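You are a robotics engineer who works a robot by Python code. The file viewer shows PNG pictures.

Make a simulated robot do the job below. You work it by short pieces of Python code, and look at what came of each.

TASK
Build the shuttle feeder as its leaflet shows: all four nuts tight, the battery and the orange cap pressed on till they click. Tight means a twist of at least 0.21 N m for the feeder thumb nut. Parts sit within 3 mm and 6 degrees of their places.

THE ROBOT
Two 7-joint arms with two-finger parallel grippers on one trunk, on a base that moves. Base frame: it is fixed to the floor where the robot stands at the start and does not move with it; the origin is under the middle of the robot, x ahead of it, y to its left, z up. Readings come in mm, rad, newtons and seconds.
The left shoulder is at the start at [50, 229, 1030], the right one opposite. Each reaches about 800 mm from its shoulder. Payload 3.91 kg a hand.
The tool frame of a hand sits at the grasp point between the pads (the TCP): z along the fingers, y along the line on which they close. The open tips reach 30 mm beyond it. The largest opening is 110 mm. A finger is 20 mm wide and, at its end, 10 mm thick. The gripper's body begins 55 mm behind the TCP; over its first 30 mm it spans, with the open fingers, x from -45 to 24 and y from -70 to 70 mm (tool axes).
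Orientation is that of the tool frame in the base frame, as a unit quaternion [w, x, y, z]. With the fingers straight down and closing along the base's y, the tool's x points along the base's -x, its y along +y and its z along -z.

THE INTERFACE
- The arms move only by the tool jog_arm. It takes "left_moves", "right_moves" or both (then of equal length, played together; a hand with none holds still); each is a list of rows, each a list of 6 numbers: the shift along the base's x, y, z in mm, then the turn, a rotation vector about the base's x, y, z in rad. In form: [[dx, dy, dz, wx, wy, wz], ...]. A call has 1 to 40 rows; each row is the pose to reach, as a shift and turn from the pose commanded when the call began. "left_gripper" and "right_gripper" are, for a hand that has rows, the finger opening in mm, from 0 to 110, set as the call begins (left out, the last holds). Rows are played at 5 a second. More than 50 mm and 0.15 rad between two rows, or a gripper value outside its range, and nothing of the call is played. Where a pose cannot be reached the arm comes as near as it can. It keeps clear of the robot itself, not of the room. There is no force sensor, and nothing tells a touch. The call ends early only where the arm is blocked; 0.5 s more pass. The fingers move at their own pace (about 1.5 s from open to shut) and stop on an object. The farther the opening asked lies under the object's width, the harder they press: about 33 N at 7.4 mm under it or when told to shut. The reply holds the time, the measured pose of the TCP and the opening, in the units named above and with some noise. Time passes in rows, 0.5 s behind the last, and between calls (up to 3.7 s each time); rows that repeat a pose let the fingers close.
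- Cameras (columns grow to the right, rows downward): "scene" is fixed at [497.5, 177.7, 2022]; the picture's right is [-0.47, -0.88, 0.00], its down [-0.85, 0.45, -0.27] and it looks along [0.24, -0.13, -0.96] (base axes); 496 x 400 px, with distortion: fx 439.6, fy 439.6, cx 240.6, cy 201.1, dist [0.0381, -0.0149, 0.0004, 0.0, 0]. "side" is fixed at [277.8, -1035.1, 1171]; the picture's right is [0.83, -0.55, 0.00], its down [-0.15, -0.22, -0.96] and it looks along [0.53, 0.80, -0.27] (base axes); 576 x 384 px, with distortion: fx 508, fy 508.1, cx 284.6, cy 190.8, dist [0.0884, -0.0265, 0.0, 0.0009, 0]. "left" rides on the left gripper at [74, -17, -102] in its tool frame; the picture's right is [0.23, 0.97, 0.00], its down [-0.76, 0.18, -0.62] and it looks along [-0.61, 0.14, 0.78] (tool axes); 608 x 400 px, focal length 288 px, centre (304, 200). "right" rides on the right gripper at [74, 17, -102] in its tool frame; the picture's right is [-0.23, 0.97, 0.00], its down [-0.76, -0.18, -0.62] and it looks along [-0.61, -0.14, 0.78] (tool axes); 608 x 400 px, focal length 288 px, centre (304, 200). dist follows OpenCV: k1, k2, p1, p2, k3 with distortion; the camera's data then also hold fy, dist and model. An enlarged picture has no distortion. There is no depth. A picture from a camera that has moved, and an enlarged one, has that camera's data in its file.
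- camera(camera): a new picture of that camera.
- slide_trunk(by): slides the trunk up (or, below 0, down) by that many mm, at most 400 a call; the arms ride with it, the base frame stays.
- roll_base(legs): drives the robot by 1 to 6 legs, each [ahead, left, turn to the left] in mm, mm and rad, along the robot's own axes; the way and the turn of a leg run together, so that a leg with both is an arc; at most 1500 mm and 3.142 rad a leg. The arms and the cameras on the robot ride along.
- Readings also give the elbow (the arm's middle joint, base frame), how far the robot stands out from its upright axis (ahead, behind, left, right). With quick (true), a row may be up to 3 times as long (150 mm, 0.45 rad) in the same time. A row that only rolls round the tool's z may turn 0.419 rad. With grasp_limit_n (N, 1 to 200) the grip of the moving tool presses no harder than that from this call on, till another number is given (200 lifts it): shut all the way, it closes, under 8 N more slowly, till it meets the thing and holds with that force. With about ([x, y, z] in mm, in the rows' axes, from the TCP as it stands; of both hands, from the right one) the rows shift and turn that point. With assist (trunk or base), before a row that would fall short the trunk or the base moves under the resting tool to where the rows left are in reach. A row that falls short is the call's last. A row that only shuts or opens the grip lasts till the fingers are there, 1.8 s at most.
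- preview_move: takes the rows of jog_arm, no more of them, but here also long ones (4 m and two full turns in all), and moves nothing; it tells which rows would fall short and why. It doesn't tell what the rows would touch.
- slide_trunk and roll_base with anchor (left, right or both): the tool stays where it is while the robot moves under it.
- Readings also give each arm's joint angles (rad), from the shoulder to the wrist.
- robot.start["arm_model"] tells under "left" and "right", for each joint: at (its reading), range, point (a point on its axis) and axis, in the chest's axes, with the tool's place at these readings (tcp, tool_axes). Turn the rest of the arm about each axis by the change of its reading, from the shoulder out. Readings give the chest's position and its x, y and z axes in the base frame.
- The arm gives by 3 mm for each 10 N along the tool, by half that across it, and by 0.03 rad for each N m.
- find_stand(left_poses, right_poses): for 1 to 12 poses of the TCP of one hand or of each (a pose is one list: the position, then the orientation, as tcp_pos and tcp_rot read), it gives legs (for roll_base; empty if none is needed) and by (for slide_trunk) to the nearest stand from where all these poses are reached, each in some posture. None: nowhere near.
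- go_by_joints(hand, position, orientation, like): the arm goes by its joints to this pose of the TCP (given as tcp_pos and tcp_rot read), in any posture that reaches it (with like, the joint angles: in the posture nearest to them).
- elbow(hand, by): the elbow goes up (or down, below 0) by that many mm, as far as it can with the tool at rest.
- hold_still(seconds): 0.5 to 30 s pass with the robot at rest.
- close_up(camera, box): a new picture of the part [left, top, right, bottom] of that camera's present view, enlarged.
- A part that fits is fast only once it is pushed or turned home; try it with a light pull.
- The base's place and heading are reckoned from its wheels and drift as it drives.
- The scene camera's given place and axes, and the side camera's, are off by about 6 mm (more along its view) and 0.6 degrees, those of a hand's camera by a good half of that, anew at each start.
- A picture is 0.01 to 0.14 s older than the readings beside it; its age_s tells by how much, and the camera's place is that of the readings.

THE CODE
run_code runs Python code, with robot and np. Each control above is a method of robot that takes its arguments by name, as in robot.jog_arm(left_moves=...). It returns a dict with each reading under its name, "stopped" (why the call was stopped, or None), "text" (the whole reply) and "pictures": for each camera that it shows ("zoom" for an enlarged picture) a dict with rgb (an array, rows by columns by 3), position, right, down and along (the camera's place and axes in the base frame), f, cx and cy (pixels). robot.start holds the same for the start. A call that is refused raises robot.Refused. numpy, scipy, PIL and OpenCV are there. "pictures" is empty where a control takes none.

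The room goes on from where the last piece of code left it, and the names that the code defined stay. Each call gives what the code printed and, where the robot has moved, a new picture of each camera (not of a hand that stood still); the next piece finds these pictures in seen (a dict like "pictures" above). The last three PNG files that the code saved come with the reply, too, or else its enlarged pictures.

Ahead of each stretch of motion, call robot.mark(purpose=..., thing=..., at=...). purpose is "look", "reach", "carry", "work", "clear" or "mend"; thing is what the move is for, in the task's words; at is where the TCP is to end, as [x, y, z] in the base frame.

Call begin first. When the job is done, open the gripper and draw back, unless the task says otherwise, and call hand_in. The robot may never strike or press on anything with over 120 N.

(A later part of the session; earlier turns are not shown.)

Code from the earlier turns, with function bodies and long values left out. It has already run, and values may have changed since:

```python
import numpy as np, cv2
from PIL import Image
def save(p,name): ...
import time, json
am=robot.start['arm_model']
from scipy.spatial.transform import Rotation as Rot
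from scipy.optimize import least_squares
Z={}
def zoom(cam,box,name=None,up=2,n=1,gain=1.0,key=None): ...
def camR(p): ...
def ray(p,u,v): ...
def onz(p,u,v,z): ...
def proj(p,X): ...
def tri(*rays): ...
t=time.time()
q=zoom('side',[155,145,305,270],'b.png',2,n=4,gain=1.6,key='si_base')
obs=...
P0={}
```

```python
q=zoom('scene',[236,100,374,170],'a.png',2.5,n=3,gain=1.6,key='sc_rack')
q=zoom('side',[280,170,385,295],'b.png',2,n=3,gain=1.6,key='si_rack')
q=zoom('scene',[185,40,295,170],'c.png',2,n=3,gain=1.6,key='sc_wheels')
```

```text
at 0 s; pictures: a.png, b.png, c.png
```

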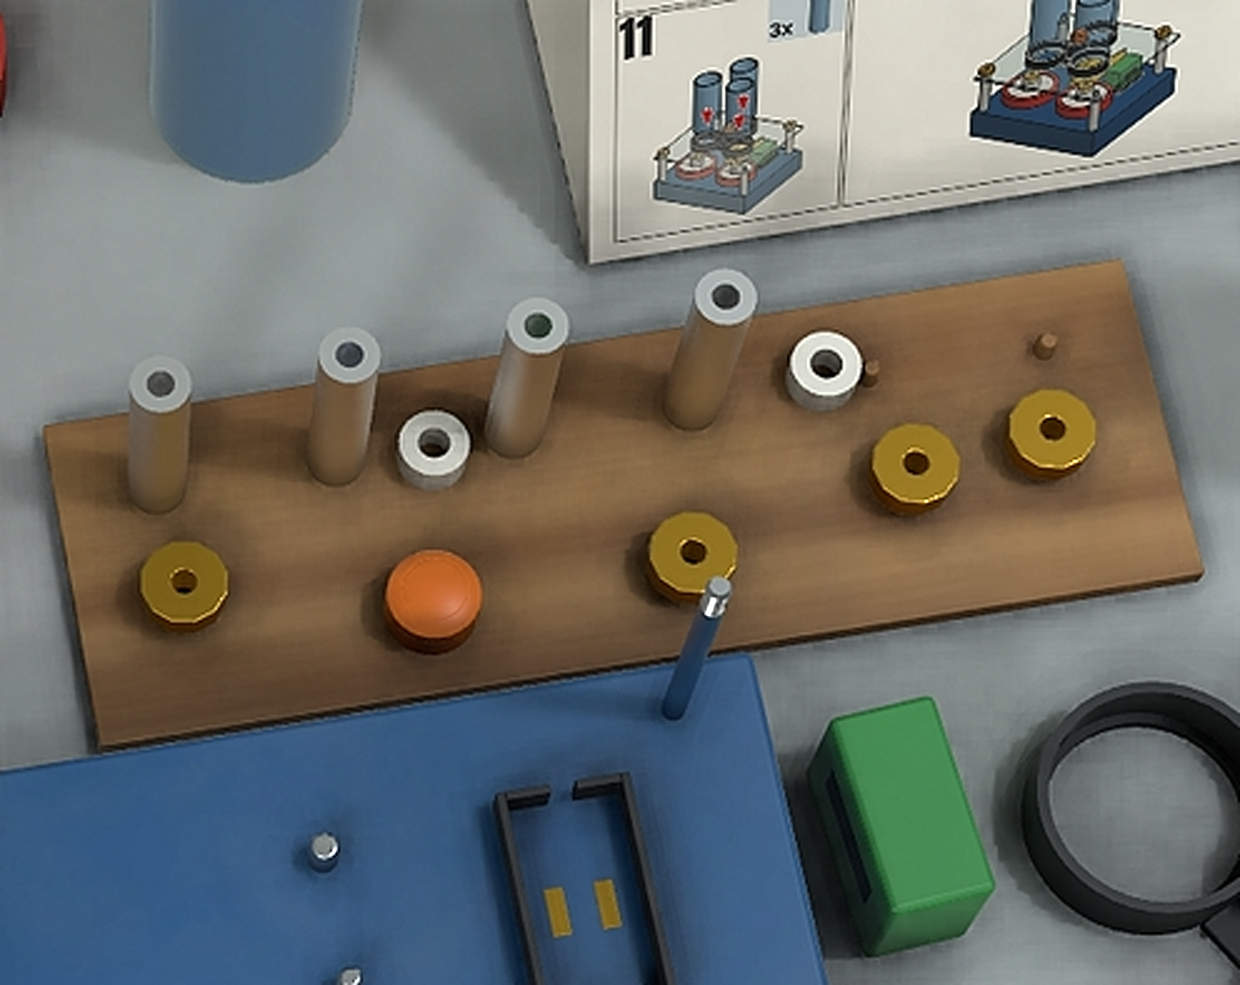

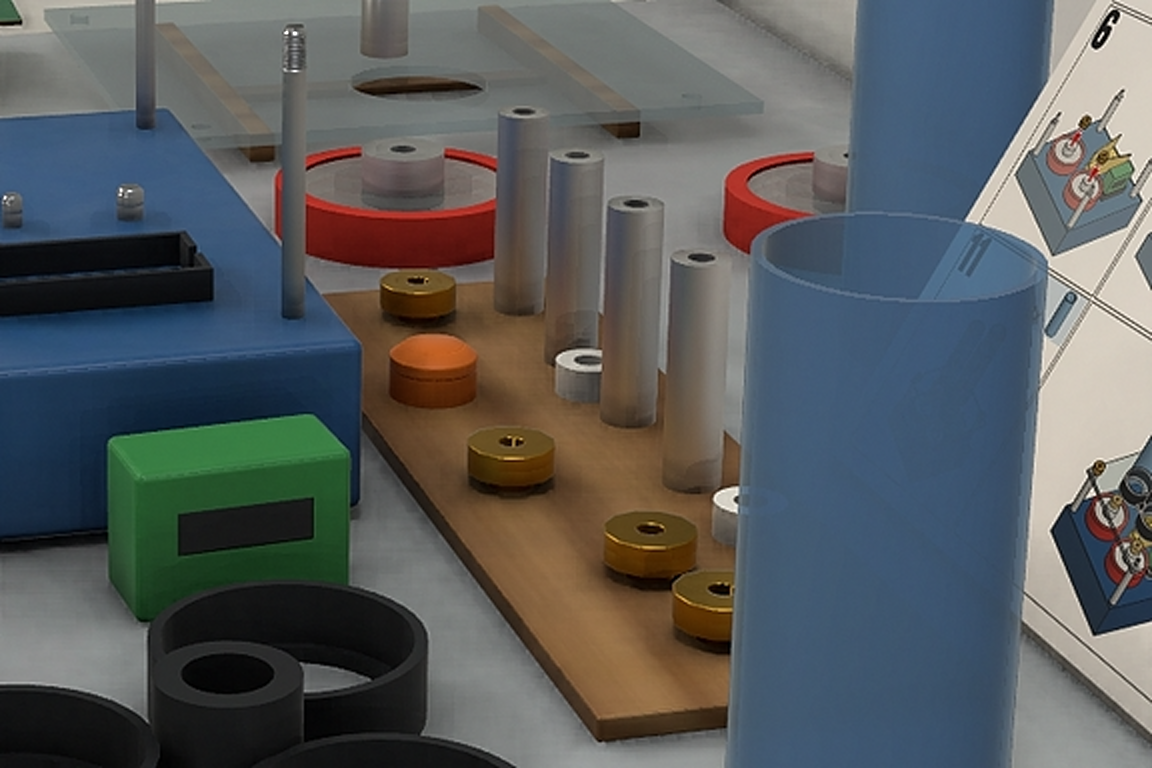

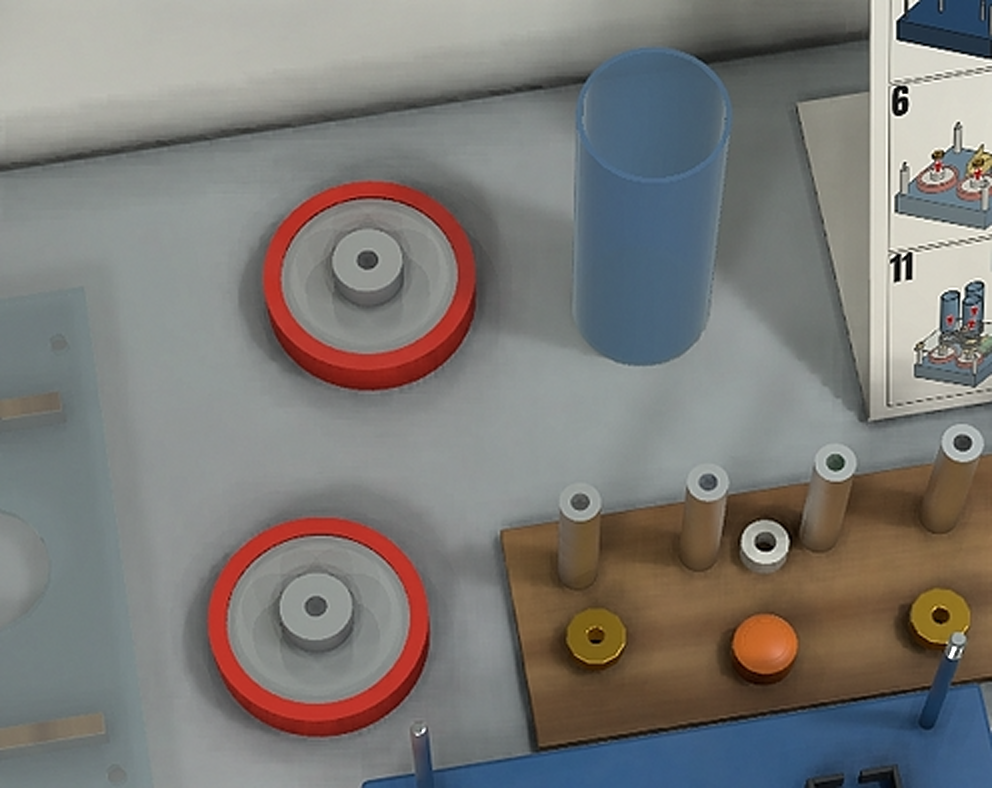

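```python
q=zoom('scene',[85,85,190,195],'a.png',2.2,n=3,gain=1.9,key='sc_plate')
q=zoom('scene',[85,188,165,275],'b.png',2.2,n=3,gain=1.6,key='sc_chute')
q=zoom('scene',[320,85,435,215],'c.png',2.2,n=3,gain=1.8,key='sc_car')
```

```text
at 0 s; pictures: a.png, b.png, c.png
```

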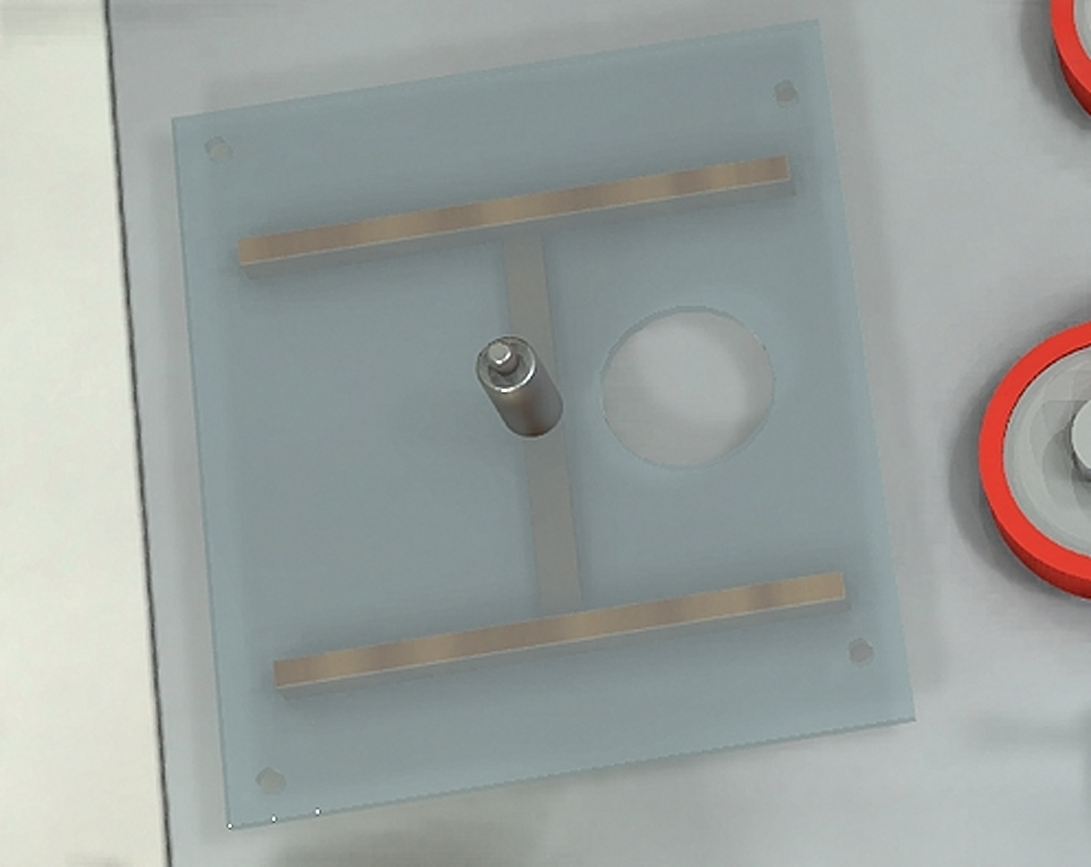

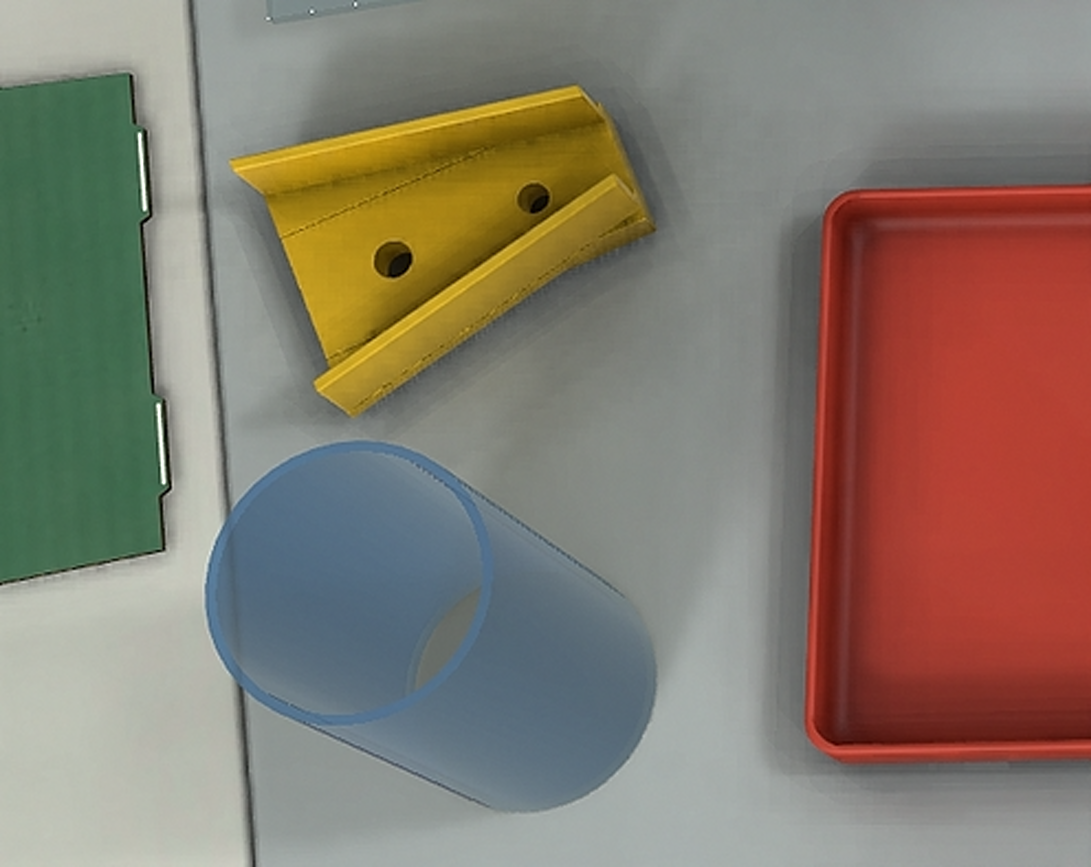

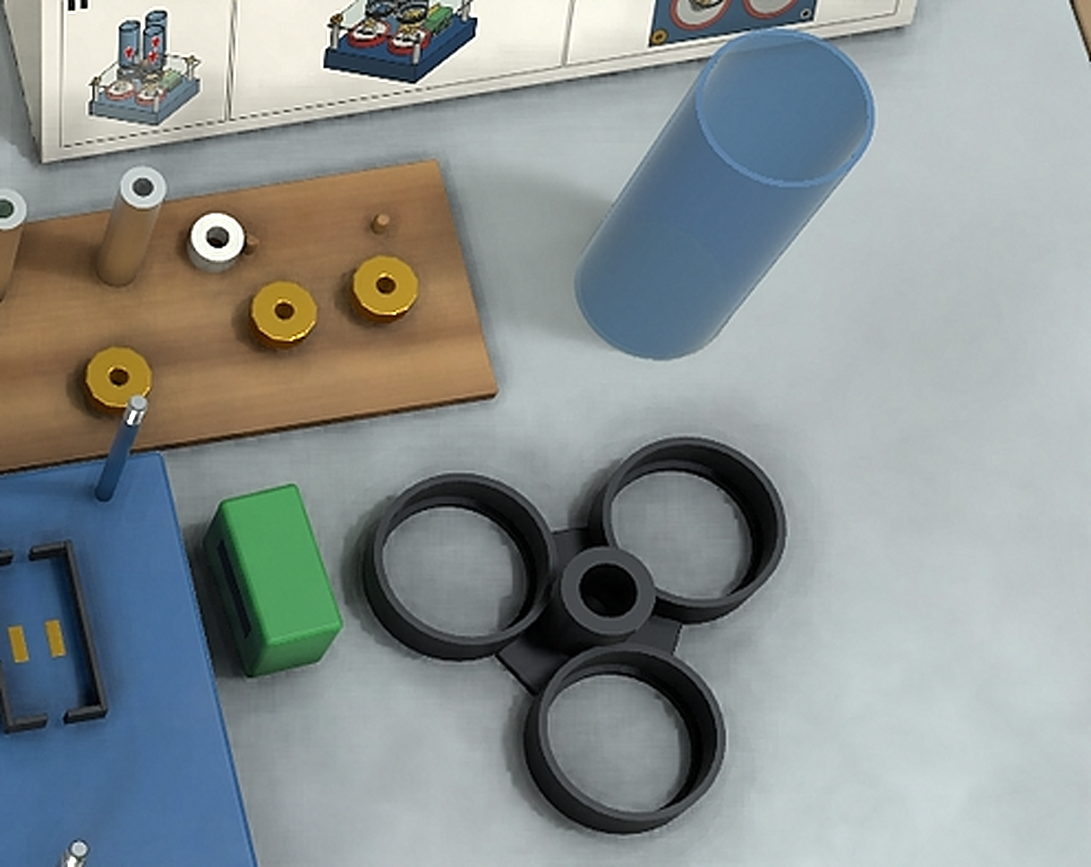

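```python
q=zoom('side',[260,150,380,230],'a.png',2,n=3,gain=1.7,key='si_plate')
q=zoom('side',[160,120,256,200],'b.png',2,n=3,gain=1.7,key='si_chute')
q=zoom('side',[205,145,425,335],'c.png',2.2,n=3,gain=1.9,key='si_car')
```

```text
at 0 s; pictures: a.png, b.png, c.png
```

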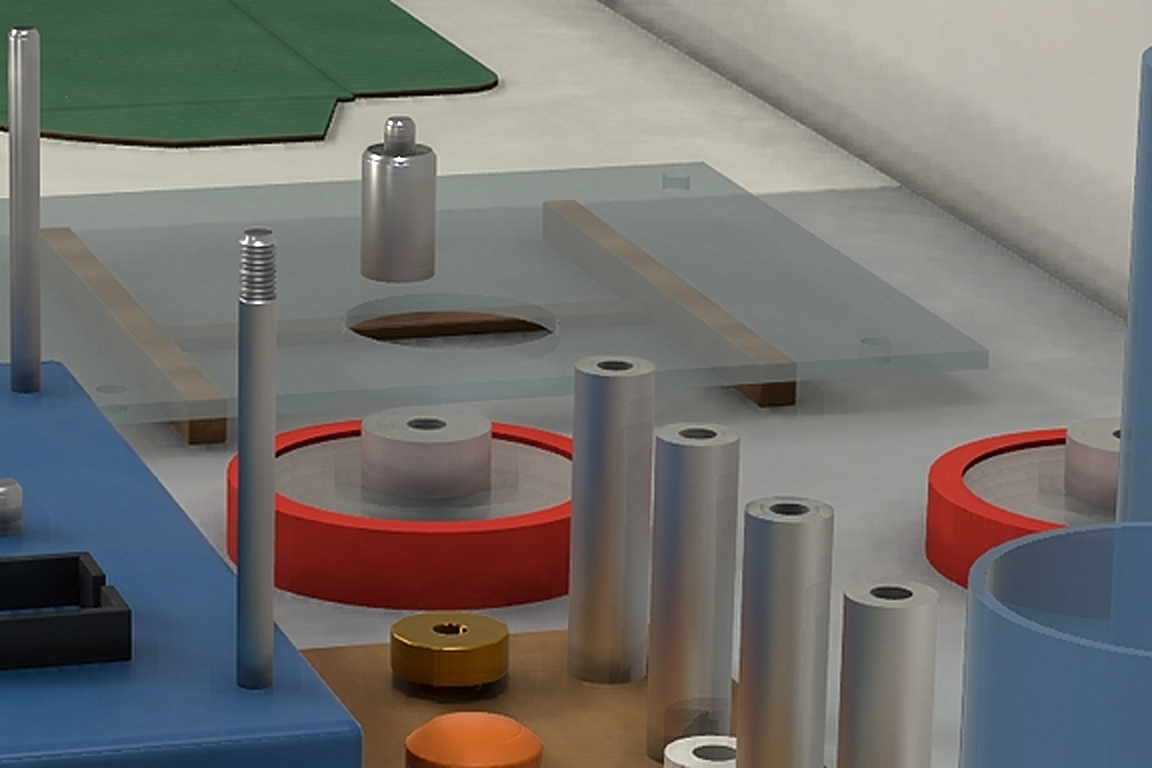

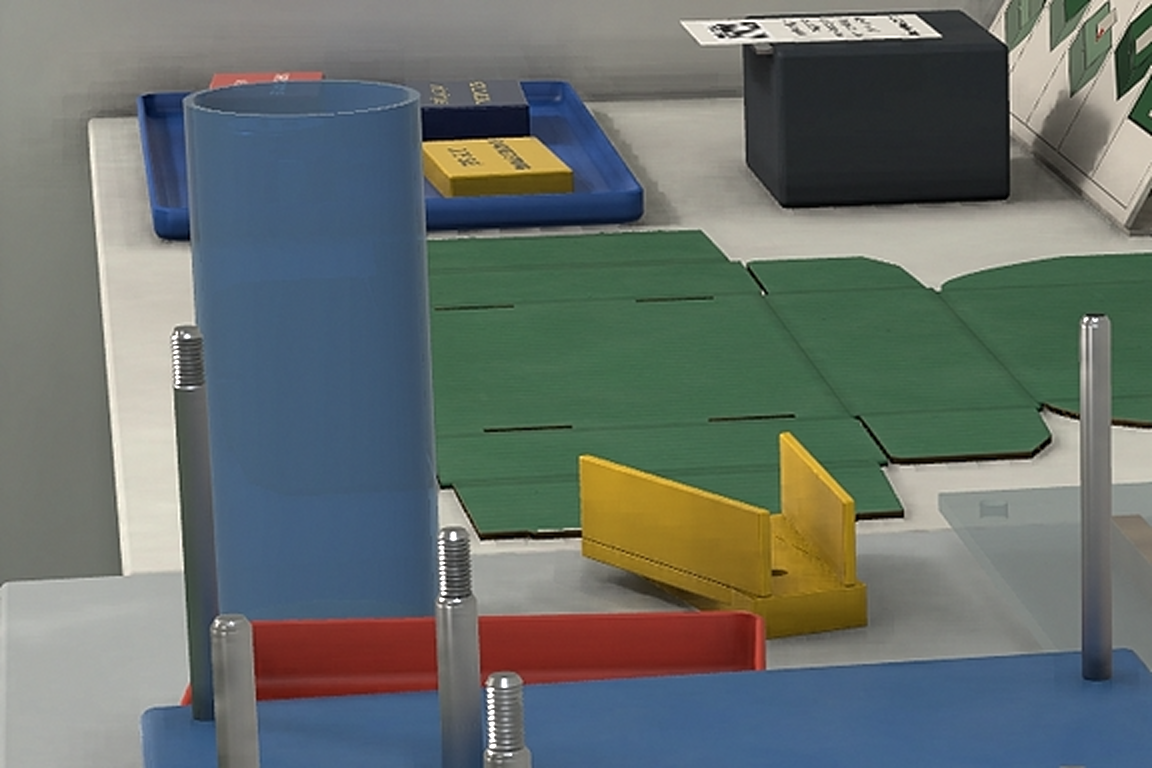

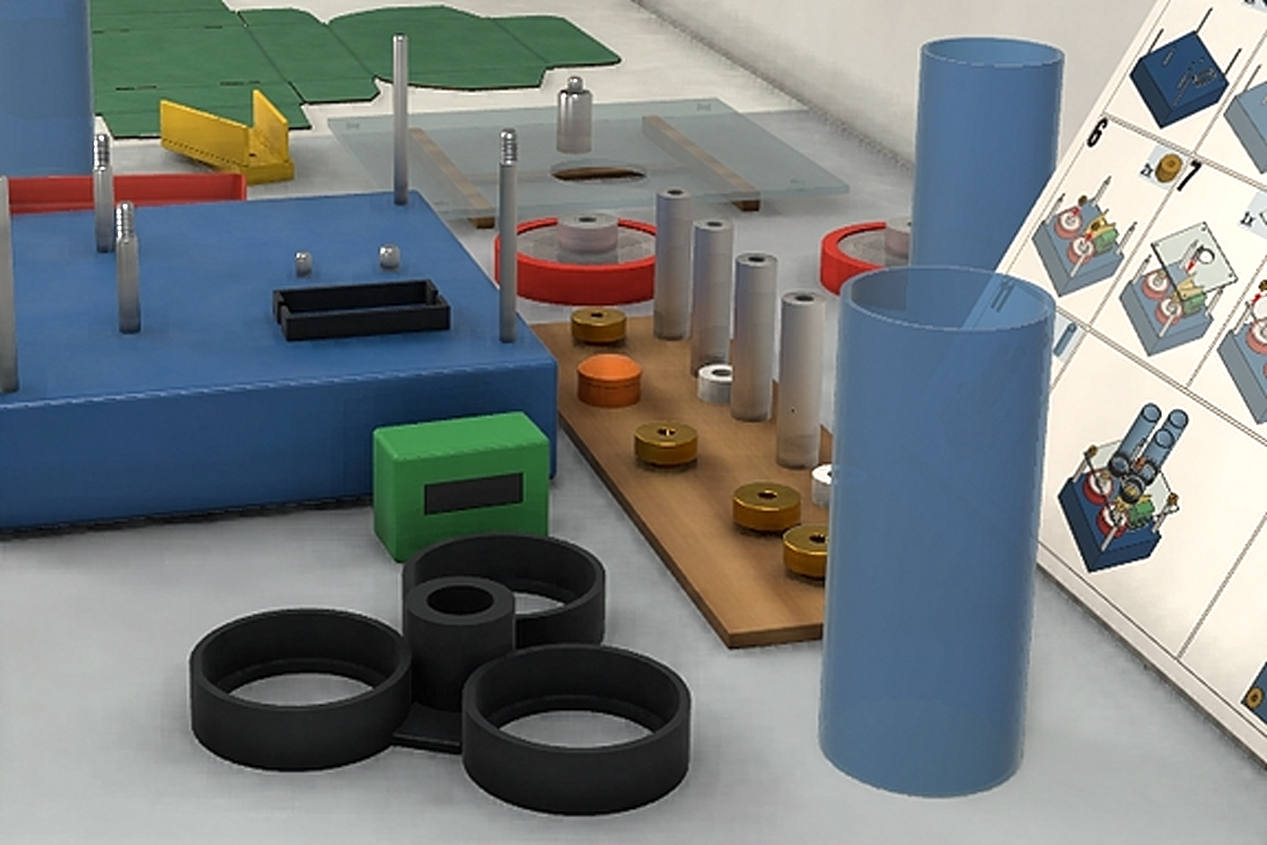

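```python
OB=[]
for k,(a,b) in obs.items():
    OB+= [(k,'sc_base',*a),(k,'si_base',*b)]
def add(k,*l):
    for (pk,u,v) in l: OB.append((k,pk,u,v))
add('S1',('sc_rack',160.5,383),('si_plate',615,365.5))
add('S2',('sc_rack',349.5,354),('si_plate',698,433))
add('S3',('sc_rack',538,324.5),('si_plate',789.5,509.5))
add('S4',('sc_rack',726,295.5),('si_plate',891,593))
add('N1',('sc_rack',184,581),('si_rack',418,281))
add('N2',('sc_rack',693,551),('si_rack',511,441))
add('N3',('sc_rack',916,462),('si_rack',650,528))
add('N4',('sc_rack',1052.5,428),('si_rack',721,589))
add('B1',('sc_rack',433.5,442),('si_rack',588,360))
add('W1',('sc_wheels',316,606),('si_plate',427,424))
add('PP',('sc_plate',498,352),('si_plate',400,119))
add('PH',('sc_plate',688,385),('si_plate',452,318))
add('PcA',('sc_plate',172,118),('si_plate',704,162))
add('PcB',('sc_plate',818,20),('si_plate',988,350))
add('PcD',('sc_plate',230,827),('si_chute',939,493))
add('T1',('sc_chute',349.5,582.5),('si_chute',302,97.5))
add('T2',('sc_wheels',654,115),('si_car',991.5,52))
add('T3',('sc_car',786,107),('si_car',947.5,298))
add('CH',('sc_car',608,589),('si_car',459.5,600))
add('CR1',('sc_car',464,558),('si_car',504,566))
add('CR2',('sc_car',695,521),('si_car',577,698))
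add('CR3',('sc_car',632,732),('si_car',301,654))
add('RkFR',('sc_rack',1203,574),('si_rack',597,722))
add('ch1',('sc_chute',231,161),('si_chute',783,434))
add('ch2',('sc_chute',316,384),('si_chute',583,457))
add('ch3',('sc_chute',616,177),('si_chute',762,513))
add('ch4',('sc_chute',579,88),('si_chute',848,499))
CAL={c:np.zeros(6) for c in ['scene','side','left','right']}
def corr(p,cal=None):
    c=(CAL if cal is None else cal)[p['cam']]
    R=camR(p); return np.array(p['position'],float)+R@c[:3], R@Rot.from_rotvec(c[3:]).as_matrix()
def rayc(p,u,v):
    o,R=corr(p); d=R@np.array([(u-p['cx'])/p['f'],(v-p['cy'])/p['f'],1.0]); return o,d/np.linalg.norm(d)
def projc(p,X,cal=None):
    o,R=corr(p,cal); c=(np.asarray(X,float)-o)@R
    return np.stack([p['cx']+p['f']*c[...,0]/c[...,2],p['cy']+p['f']*c[...,1]/c[...,2]],-1)
def onzc(p,u,v,z):
    o,d=rayc(p,u,v); return o+d*(z-o[2])/d[2]
names=sorted(set(o[0] for o in OB))
X0=np.array([tri(*[ray(Z[o[1]],o[2],o[3]) for o in OB if o[0]==n])[0] for n in names])
ix={n:i for i,n in enumerate(names)}
def res(x):
    cal={'scene':x[:6],'side':x[6:12]}; X=x[12:].reshape(-1,3); r=[]
    for n,pk,u,v in OB: r+=list((projc(Z[pk],X[ix[n]],cal)-[u,v])/1.5)
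    for c in cal.values(): r+=list(c[:3]/[4,4,6])+list(c[3:]/0.007)
    for a in ['FL','FR','BL','BR','AL','AR']: r+=list((X[ix[a+'t']]-X[ix[a+'b']])[:2]/0.7)
    for grp,s in [(['S1','S2','S3','S4'],.3),(['N1','N2','N3','N4'],.3),(['T1','T2','T3'],.4),(['CR1','CR2','CR3'],.5),(['PcA','PcB','PcD','PH'],.6),(['ALt','ARt'],.4),(['FLt','BRt'],.4),(['FRt','BLt'],.4),(['FLb','FRb','BLb','BRb','ALb','ARb'],.7)]:
        zz=np.array([X[ix[g]][2] for g in grp]); r+=list((zz-zz.mean())/s)
    return np.array(r)
s=least_squares(res,np.r_[np.zeros(12),X0.ravel()],x_scale='jac',loss='soft_l1')
CAL['scene']=s.x[:6];CAL['side']=s.x[6:12]
print(s.x[:3],np.degrees(s.x[3:6]),s.x[6:9],np.degrees(s.x[9:12]),np.sqrt(np.mean(s.fun**2)))
PW={n:s.x[12:].reshape(-1,3)[ix[n]] for n in names}
d=(PW['FLt']-PW['FRt'])+(PW['BLt']-PW['BRt']); TH=np.arctan2(d[1],d[0])-np.pi/2; print(np.degrees(TH))
RT=Rot.from_euler('z',TH).as_matrix()
def toT(X): return np.asarray(X)@RT
for n in names: print(n,toT(PW[n]))
```

```text
[-0.46 -0.82  1.2 ] [-0.   -0.86  0.3 ] [-0.89 -0.13 -1.38] [-0.26 -0.39 -0.49] 0.4070241798744586
-18.81612579553107
ALb [677.55 257.9  826.31]
ALt [677.63 257.93 887.38]
ARb [677.7  125.61 826.29]
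ARt [677.81 125.46 887.35]
B1 [970.6  122.34 781.92]
BLb [845.93 312.01 826.62]
BLt [845.77 311.92 921.41]
BRb [845.68  71.36 826.59]
BRt [845.56  71.51 925.43]
CH [ 773.44 -140.79  802.05]
CR1 [803.6  -87.5  787.07]
CR2 [ 803.41 -193.49  785.96]
CR3 [ 713.22 -140.5   786.69]
FLb [619.48 325.95 826.51]
FLt [619.4  325.76 925.41]
FRb [619.6   57.26 826.59]
FRt [619.61  57.03 921.47]
N1 [933.52 215.04 784.93]
N2 [915.24  44.48 785.  ]
N3 [934.38 -36.43 785.01]
N4 [938.77 -84.73 784.96]
P1t [770.94 191.84 837.36]
P2t [815.   191.25 837.53]
PH [1023.07  512.86  782.13]
PP [1023.36  574.26  832.5 ]
PcA [1173.58  703.91  781.55]
PcB [1172.97  443.65  781.58]
PcD [872.78 702.89 781.74]
RkFR [ 884.44 -127.95  768.38]
S1 [975.61 216.67 849.95]
S2 [975.42 154.6  850.01]
S3 [975.24  92.41 849.93]
S4 [974.99  30.33 849.97]
T1 [664.8  649.11 931.81]
T2 [1124.38  157.12  931.85]
T3 [ 926.38 -214.73  931.82]
W1 [967.05 349.93 797.81]
cBL [861.32 340.58 824.42]
cBR [860.88  43.15 825.44]
cFL [604.26 340.64 824.58]
cFR [604.77  42.96 824.17]
cFRb [604.26  41.3  768.7 ]
ch1 [822.48 711.19 803.2 ]
ch2 [752.65 691.88 803.11]
ch3 [799.26 601.3  803.27]
ch4 [827.64 609.12 804.38]
at 0 s; pictures: none, as the robot has not moved
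```

```python
q=zoom('scene',[250,290,496,400],'a.png',2.4,n=2,gain=2.2,key='sc_rob')
q=zoom('scene',[80,200,496,400],'b.png',2.4,n=2,gain=2,key='sc_edge')
p=robot.start['pictures']
im=np.vstack([p['left']['rgb'],p['right']['rgb']]);Image.fromarray(np.clip(cv2.resize(im,None,fx=1.5,fy=1.5,interpolation=cv2.INTER_CUBIC)*1.5,0,255).astype(np.uint8)).save('c.png')
```

```text
at 0 s; pictures: a.png, b.png, c.png
```

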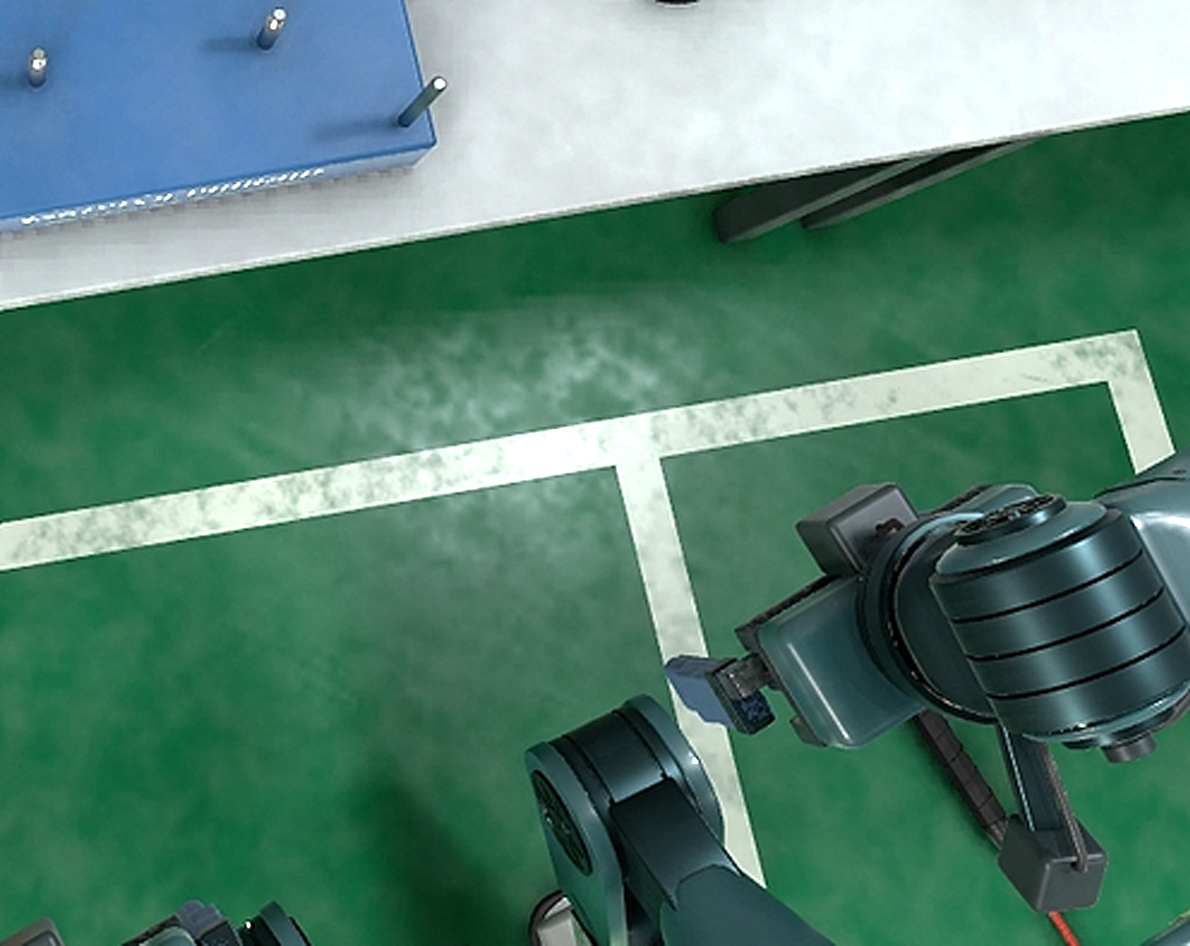

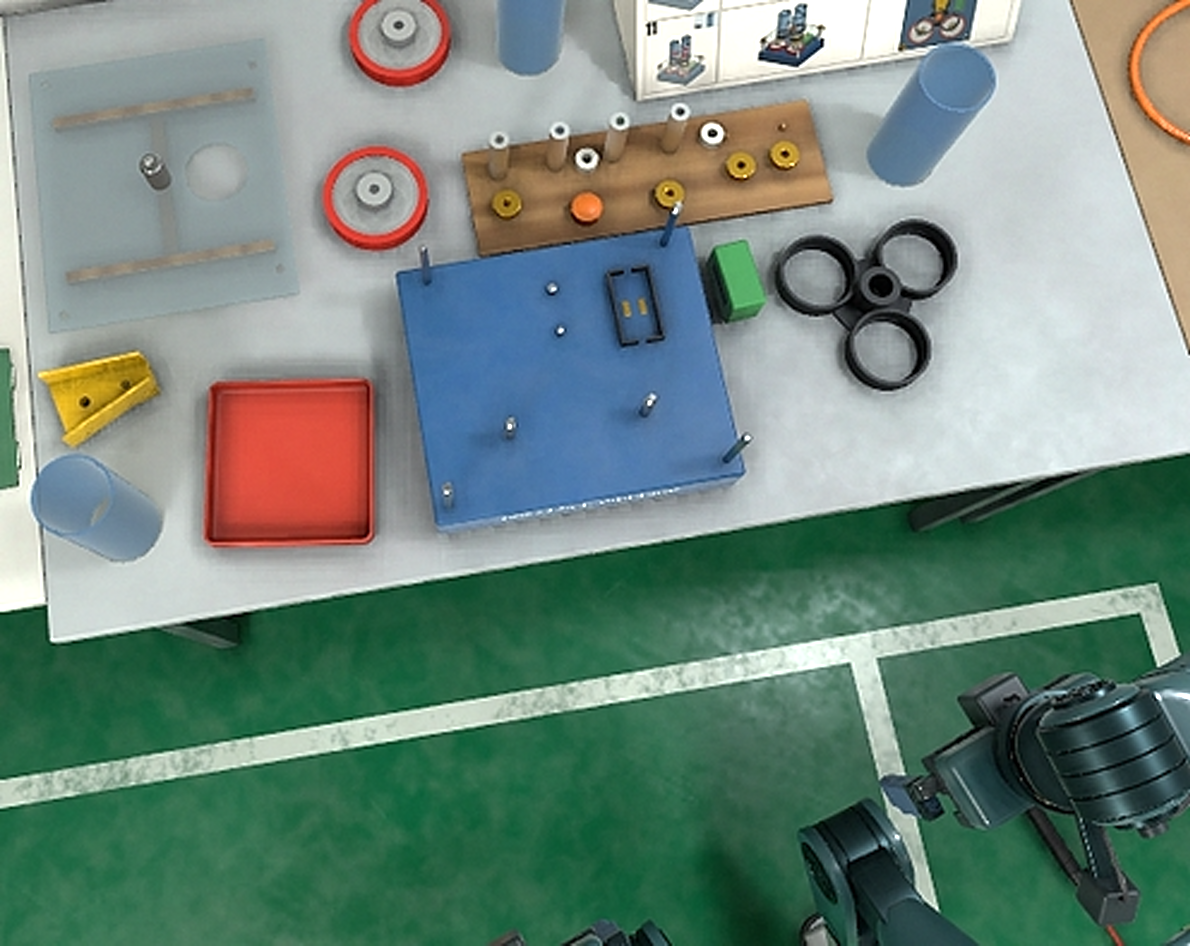

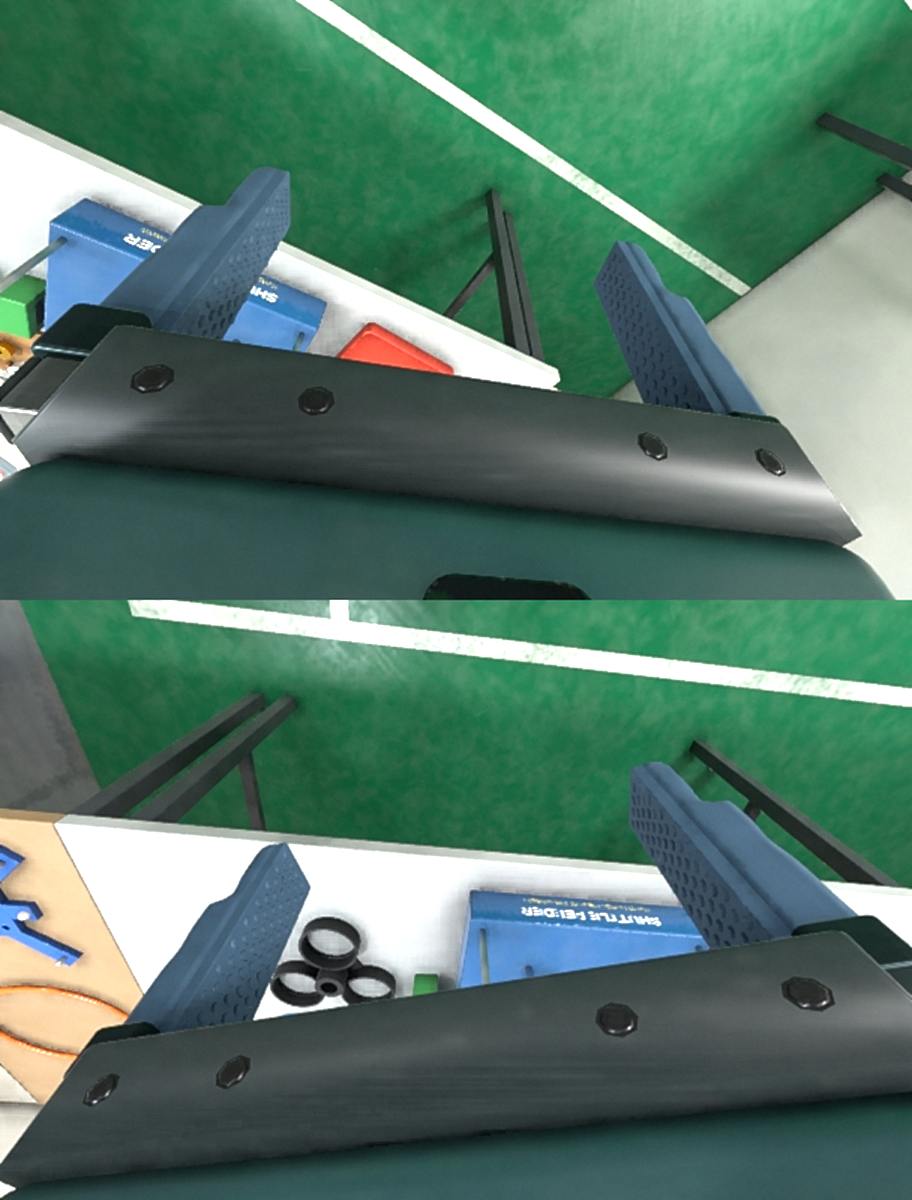

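```python
def ony(p,u,v,y):
    o,d=rayc(p,u,v); return o+d*(y-o[1])/d[1]
q=Z['sc_rob']
for uv in [(585,722),(560,820),(530,755),(640,700),(700,790),(760,920),(555,910)]:
    print(uv,[ony(q,*uv,y) for y in (-50,0,50)])
q=Z['sc_edge']
for uv in [(52,641),(1188,452),(600,548)]: print('edge',toT(onzc(q,*uv,765)))
for uv in [(236,645),(915,528),(965,520)]: print('leg',toT(onzc(q,*uv,0)))
for uv in [(207,382),(373,380),(374,542),(207,543)]: print('tray',toT(onzc(q,*uv,785)))
for uv in [(638,99),(1015,42)]: print('leaflet',toT(onzc(q,*uv,765)))
print('W2',toT(onzc(Z['sc_wheels'],367.5,260,797.8)))
print('B2',toT(onzc(Z['sc_rack'],826,364,781.9)))
print('cap',toT(onzc(Z['sc_rack'],434,594,785)))
for uv in [(832,718),(933,698),(995,888),(890,910)]: print('bat',toT(onzc(Z['sc_rack'],*uv,807)))
for uv in [(0,170),(860,38)]: print('wall',toT(onzc(Z['sc_wheels'],*uv,765)))
```

```text
(585, 722) [array([297.13, -50.  , 881.26]), array([ 341.42,    0.  , 1131.68]), array([ 385.7,   50. , 1382.1])]
(560, 820) [array([221.15, -50.  , 670.51]), array([282.13,   0.  , 967.23]), array([ 343.11,   50.  , 1263.95])]
(530, 755) [array([263.44, -50.  , 692.41]), array([315.13,   0.  , 984.32]), array([ 366.82,   50.  , 1276.23])]
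(640, 700) [array([ 316.77,  -50.  , 1012.94]), array([ 356.74,    0.  , 1234.43]), array([ 396.71,   50.  , 1455.92])]
(700, 790) [array([ 275.76,  -50.  , 1024.24]), array([ 324.74,    0.  , 1243.25]), array([ 373.72,   50.  , 1462.25])]
(760, 920) [array([212.54, -50.  , 995.62]), array([ 275.41,    0.  , 1220.91]), array([ 338.28,   50.  , 1446.21])]
(555, 910) [array([135.76, -50.  , 475.64]), array([215.5 ,   0.  , 815.18]), array([ 295.24,   50.  , 1154.71])]
edge [563.17 729.33 765.  ]
edge [ 562.01 -411.76  765.  ]
edge [564.39 186.12 765.  ]
leg [600.21 688.46   0.  ]
leg [ 604.49 -399.95    0.  ]
leg [ 603.86 -481.28    0.  ]
tray [792.25 548.18 785.  ]
tray [766.29 381.89 785.  ]
tray [603.94 404.41 785.  ]
tray [629.86 565.75 785.  ]
leaflet [1038.76   51.24  765.  ]
leaflet [1036.19 -371.07  765.  ]
W2 [1153.31  296.1   797.8 ]
B2 [976.64 -15.29 781.9 ]
cap [914.69 133.17 785.  ]
bat [841.03  17.1  807.  ]
bat [842.31 -16.83 807.  ]
bat [775.03 -21.84 807.  ]
bat [773.38  13.02 807.  ]
wall [1260.53  481.04  765.  ]
wall [1260.98   12.73  765.  ]
at 0 s; pictures: none, as the robot has not moved
```

```python
R0=np.diag([-1.,1,-1])
def Rz(a): return Rot.from_euler('z',a,degrees=True).as_matrix()
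def Ry(a): return Rot.from_euler('y',a,degrees=True).as_matrix()
def Rx(a): return Rot.from_euler('x',a,degrees=True).as_matrix()
def q2R(q): return Rot.from_quat([q[1],q[2],q[3],q[0]]).as_matrix()
def R2q(R):
    q=Rot.from_matrix(R).as_quat(); return [float(q[3]),float(q[0]),float(q[1]),float(q[2])]
def toW(X): return RT@np.asarray(X,float)
def ori(yaw=0,tilt=0,roll=0):  # in table axes; roll about the finger axis, counted like yaw
    return Rz(yaw)@Ry(-tilt)@Rz(roll)@R0
def poseW(p,R): return [float(v) for v in toW(p)]+R2q(RT@R)
AM={h:{k:np.array(v,float) for k,v in am[h].items()} for h in am}
def fk(h,q,full=False):
    m=AM[h]; R=np.eye(3); t=np.zeros(3); pts=[];axs=[]
    for i in range(7):
        a=m['axis'][i]/np.linalg.norm(m['axis'][i]); p=m['point'][i]
        pts.append(R@p+t); axs.append(R@a)
        Ri=Rot.from_rotvec(a*(q[i]-m['at'][i])).as_matrix()
        t=t+R@(p-Ri@p); R=R@Ri
    P=R@m['tcp']+t; Rt=R@m['tool_axes'].T
    return (P,Rt,np.array(pts),np.array(axs)) if full else (P,Rt)
print(fk('left',robot.start['left_joint angles'])[0],robot.start['left_tcp_pos'],robot.start['left_tcp_rot'],type(robot.start['left_tcp_rot']))
for nm,h,p,R in [('W2','left',[1153,296,815],ori()),('plate','left',[1023,574,820],ori(-45)),('S3','right',[975,92,850],ori()),('T2','right',[1124,157,930],ori())]:
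    try:
        r=robot.find_stand(**{h+'_poses':[poseW(p,R)]}); print(nm,r['text'])
    except Exception as e: print(nm,e)
```

```text
[349.65 226.19 101.94] [350.3, 226.4, 1132.6] [0.001, -0.001, 1.0, 0.0] <class 'list'>
W2 legs: [[450.0, 225.0, 0.0], [0.0, 0.0, -1.571]]
by: 0.0
plate legs: [[450.0, 225.0, 0.0], [0.0, 0.0, -1.047]]
by: 0.0
S3 legs: [[450.0, 150.0, 0.0]]
by: 0.0
T2 legs: [[375.0, 0.0, 0.0], [0.0, 0.0, 1.047]]
by: 100.0
at 0 s; pictures: scene, side
```

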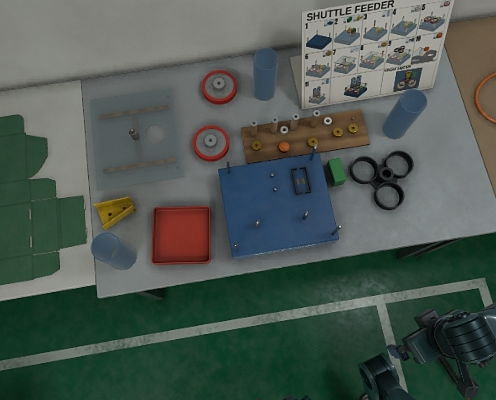

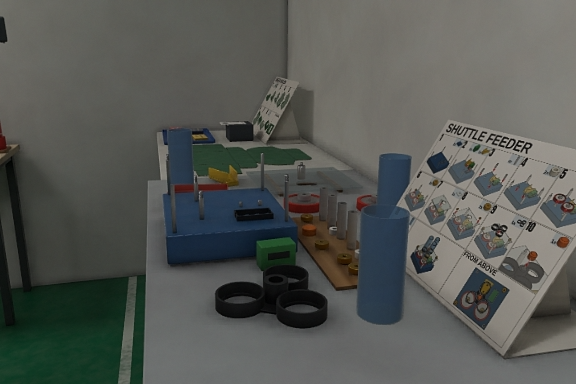

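```python
ST={'r':robot.start}
def upd(r):
    if 'left_tcp_pos' in r: ST['r']=r
    return r
def leg_to(aT,lT,head):
    x,y,h=ST['r']['robot x, y, heading']
    d=toW([aT,lT,0])[:2]-[x,y]; d=Rot.from_euler('z',-h).as_matrix()[:2,:2]@d
    th=head-h
    V=np.eye(2) if abs(th)<1e-4 else np.array([[np.sin(th),-(1-np.cos(th))],[1-np.cos(th),np.sin(th)]])/th
    v=np.linalg.solve(V,d); return [float(v[0]),float(v[1]),float(th)]
leg=leg_to(305,245,TH);print(leg)
robot.mark(purpose='reach',thing='battery',at=[float(v) for v in toW([655,125,1109])])
r=upd(robot.roll_base(legs=[leg]));print(r['text'])
print(toT(r['robot x, y, heading'][:2]+[0]))
```

```text
[340.6368557685432, 194.2993524372577, -0.3264033476014545]
time: 2.7
left_tcp_pos: [763.3, 238.6, 1132.0]
left_tcp_rot: [0.001, 0.159, 0.987, -0.001]
left_width: 109.9
left_joint angles: [-0.248, 2.445, 0.812, 1.765, 2.484, -1.705, 0.744]
left_elbow: [606.6, 491.0, 1267.1]
right_tcp_pos: [638.6, -82.0, 1109.9]
right_tcp_rot: [0.0, 0.159, 0.987, 0.0]
right_width: 109.9
right_joint angles: [2.054, 0.572, -1.223, 1.82, -0.969, 2.011, -1.681]
right_elbow: [514.0, -316.6, 1160.2]
trunk travel left (down, up): [-250.0, 253.0]
robot x, y, heading: [358.1, 137.7, -0.317]
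stands out: [398.0, 295.0, 491.0, 447.0]
chest position: [360.5, 132.9, 1029.6]
chest axes: [[0.9494, -0.314, -0.0002], [0.314, 0.9494, -0.0001], [0.0002, 0.0, 1.0]]
[294.55 245.84   0.  ]
at 3 s; pictures: scene, right, left, side
```

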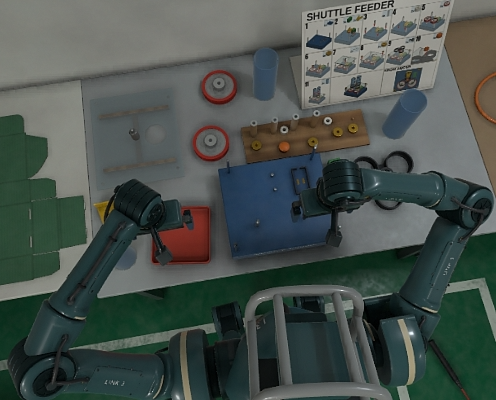

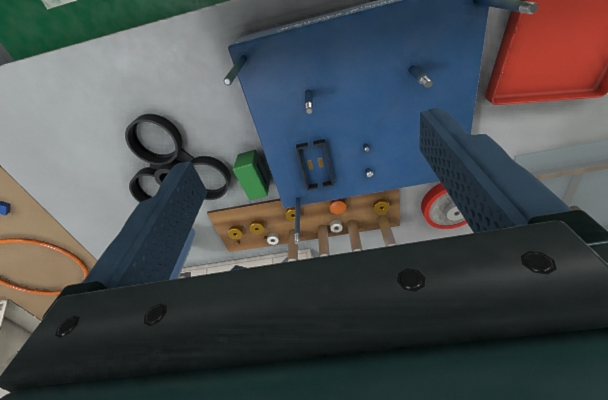

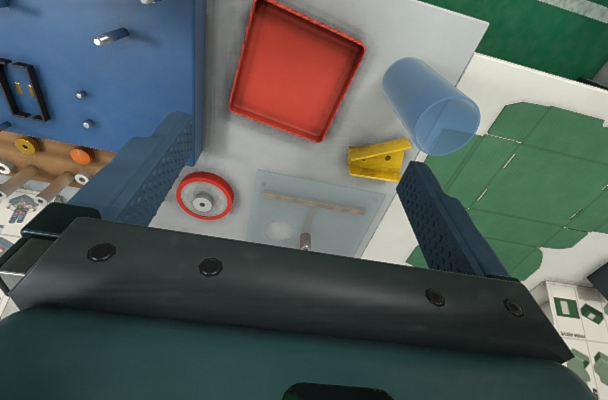

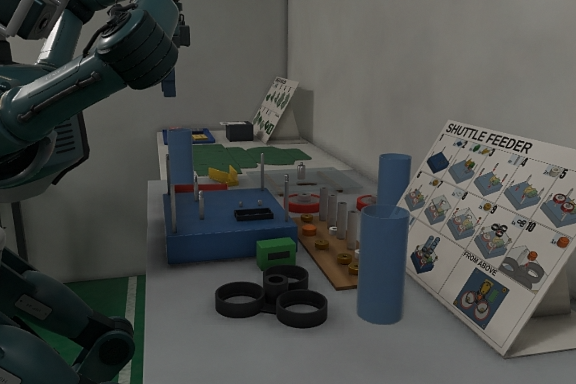

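```python
q=zoom('side',[0,0,200,384],'a.png',2.4,n=2,gain=2.6,key='si_rob')
def onl(p,u,v,l):
    o,d=rayc(p,u,v);o=toT(o);d=toT(d); return o+d*(l-o[1])/d[1]
im=q['rgb'].copy()
for a in range(300,601,50):
    for z in range(400,1301,100):
        u,v=projc(q,toW([a,245,z]))
        cv2.circle(im,(int(u),int(v)),3,(255,0,0) if a%100==0 else (255,255,0),-1)
        if a==600: cv2.putText(im,str(z),(int(u)+5,int(v)),0,0.5,(255,0,0),1)
Image.fromarray(im).save('a.png')
q=zoom('scene',[150,230,450,400],'b.png',2.4,n=2,gain=2.2,key='sc_rob')
```

```text
at 3 s; pictures: a.png, b.png
```

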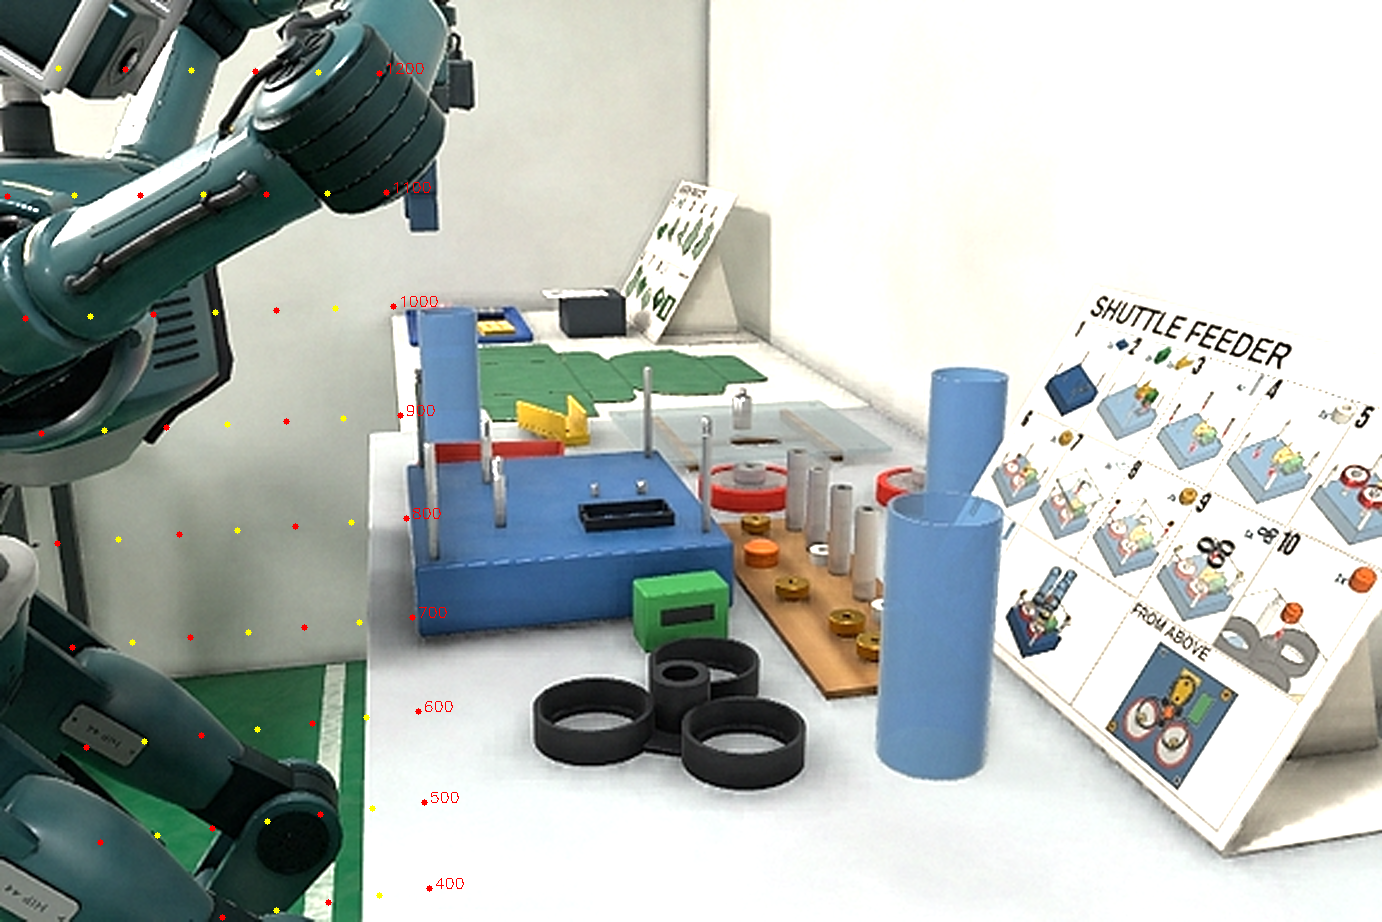

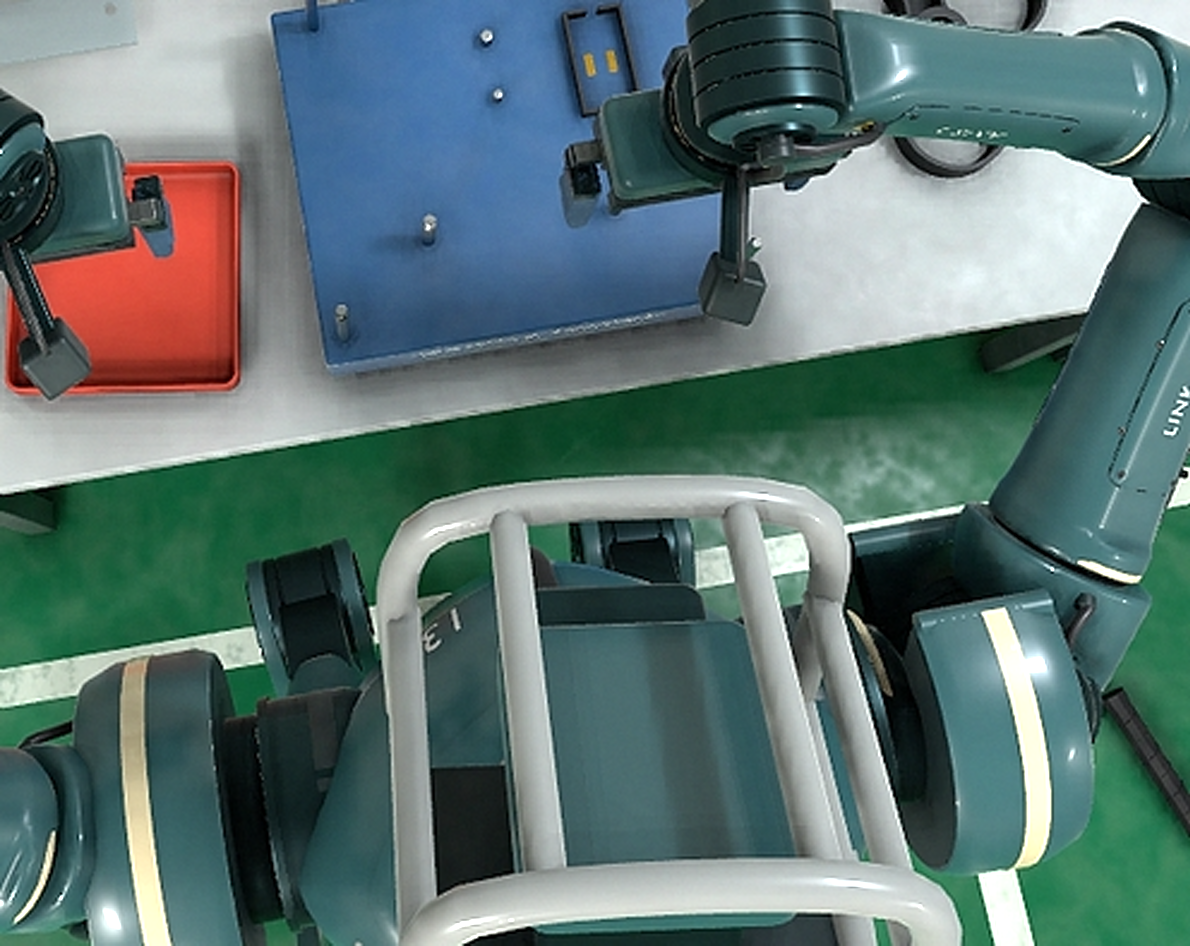

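```python
L=[]
for i in range(8):
    r=robot.camera(camera='right'); p=r['pictures']['right']
    L.append(np.r_[p['position'],np.degrees(Rot.from_matrix(camR(p)@camR(seen['right']).T).as_rotvec())])
print(r.keys(),r['text'])
print(np.array(L)); print(np.std(L,0))
q=zoom('right',[210,60,420,260],'a.png',2,n=3,gain=1.5,key='r0_a')
q=zoom('right',[210,0,550,130],'b.png',2,n=3,gain=1.5,key='r0_b')
q=zoom('left',[0,0,240,230],'c.png',2,n=3,gain=1.5,key='l0_a')
```

```text
dict_keys(['stopped', 'text', 'taken', 'pictures']) taken
[[ 574.5  -41.9 1211.7    0.     0.     0. ]
 [ 574.5  -41.9 1211.7    0.     0.     0. ]
 [ 574.5  -41.9 1211.7    0.     0.     0. ]
 [ 574.5  -41.9 1211.7    0.     0.     0. ]
 [ 574.5  -41.9 1211.7    0.     0.     0. ]
 [ 574.5  -41.9 1211.7    0.     0.     0. ]
 [ 574.5  -41.9 1211.7    0.     0.     0. ]
 [ 574.5  -41.9 1211.7    0.     0.     0. ]]
[0. 0. 0. 0. 0. 0.]
at 3 s; pictures: a.png, b.png, c.png
```

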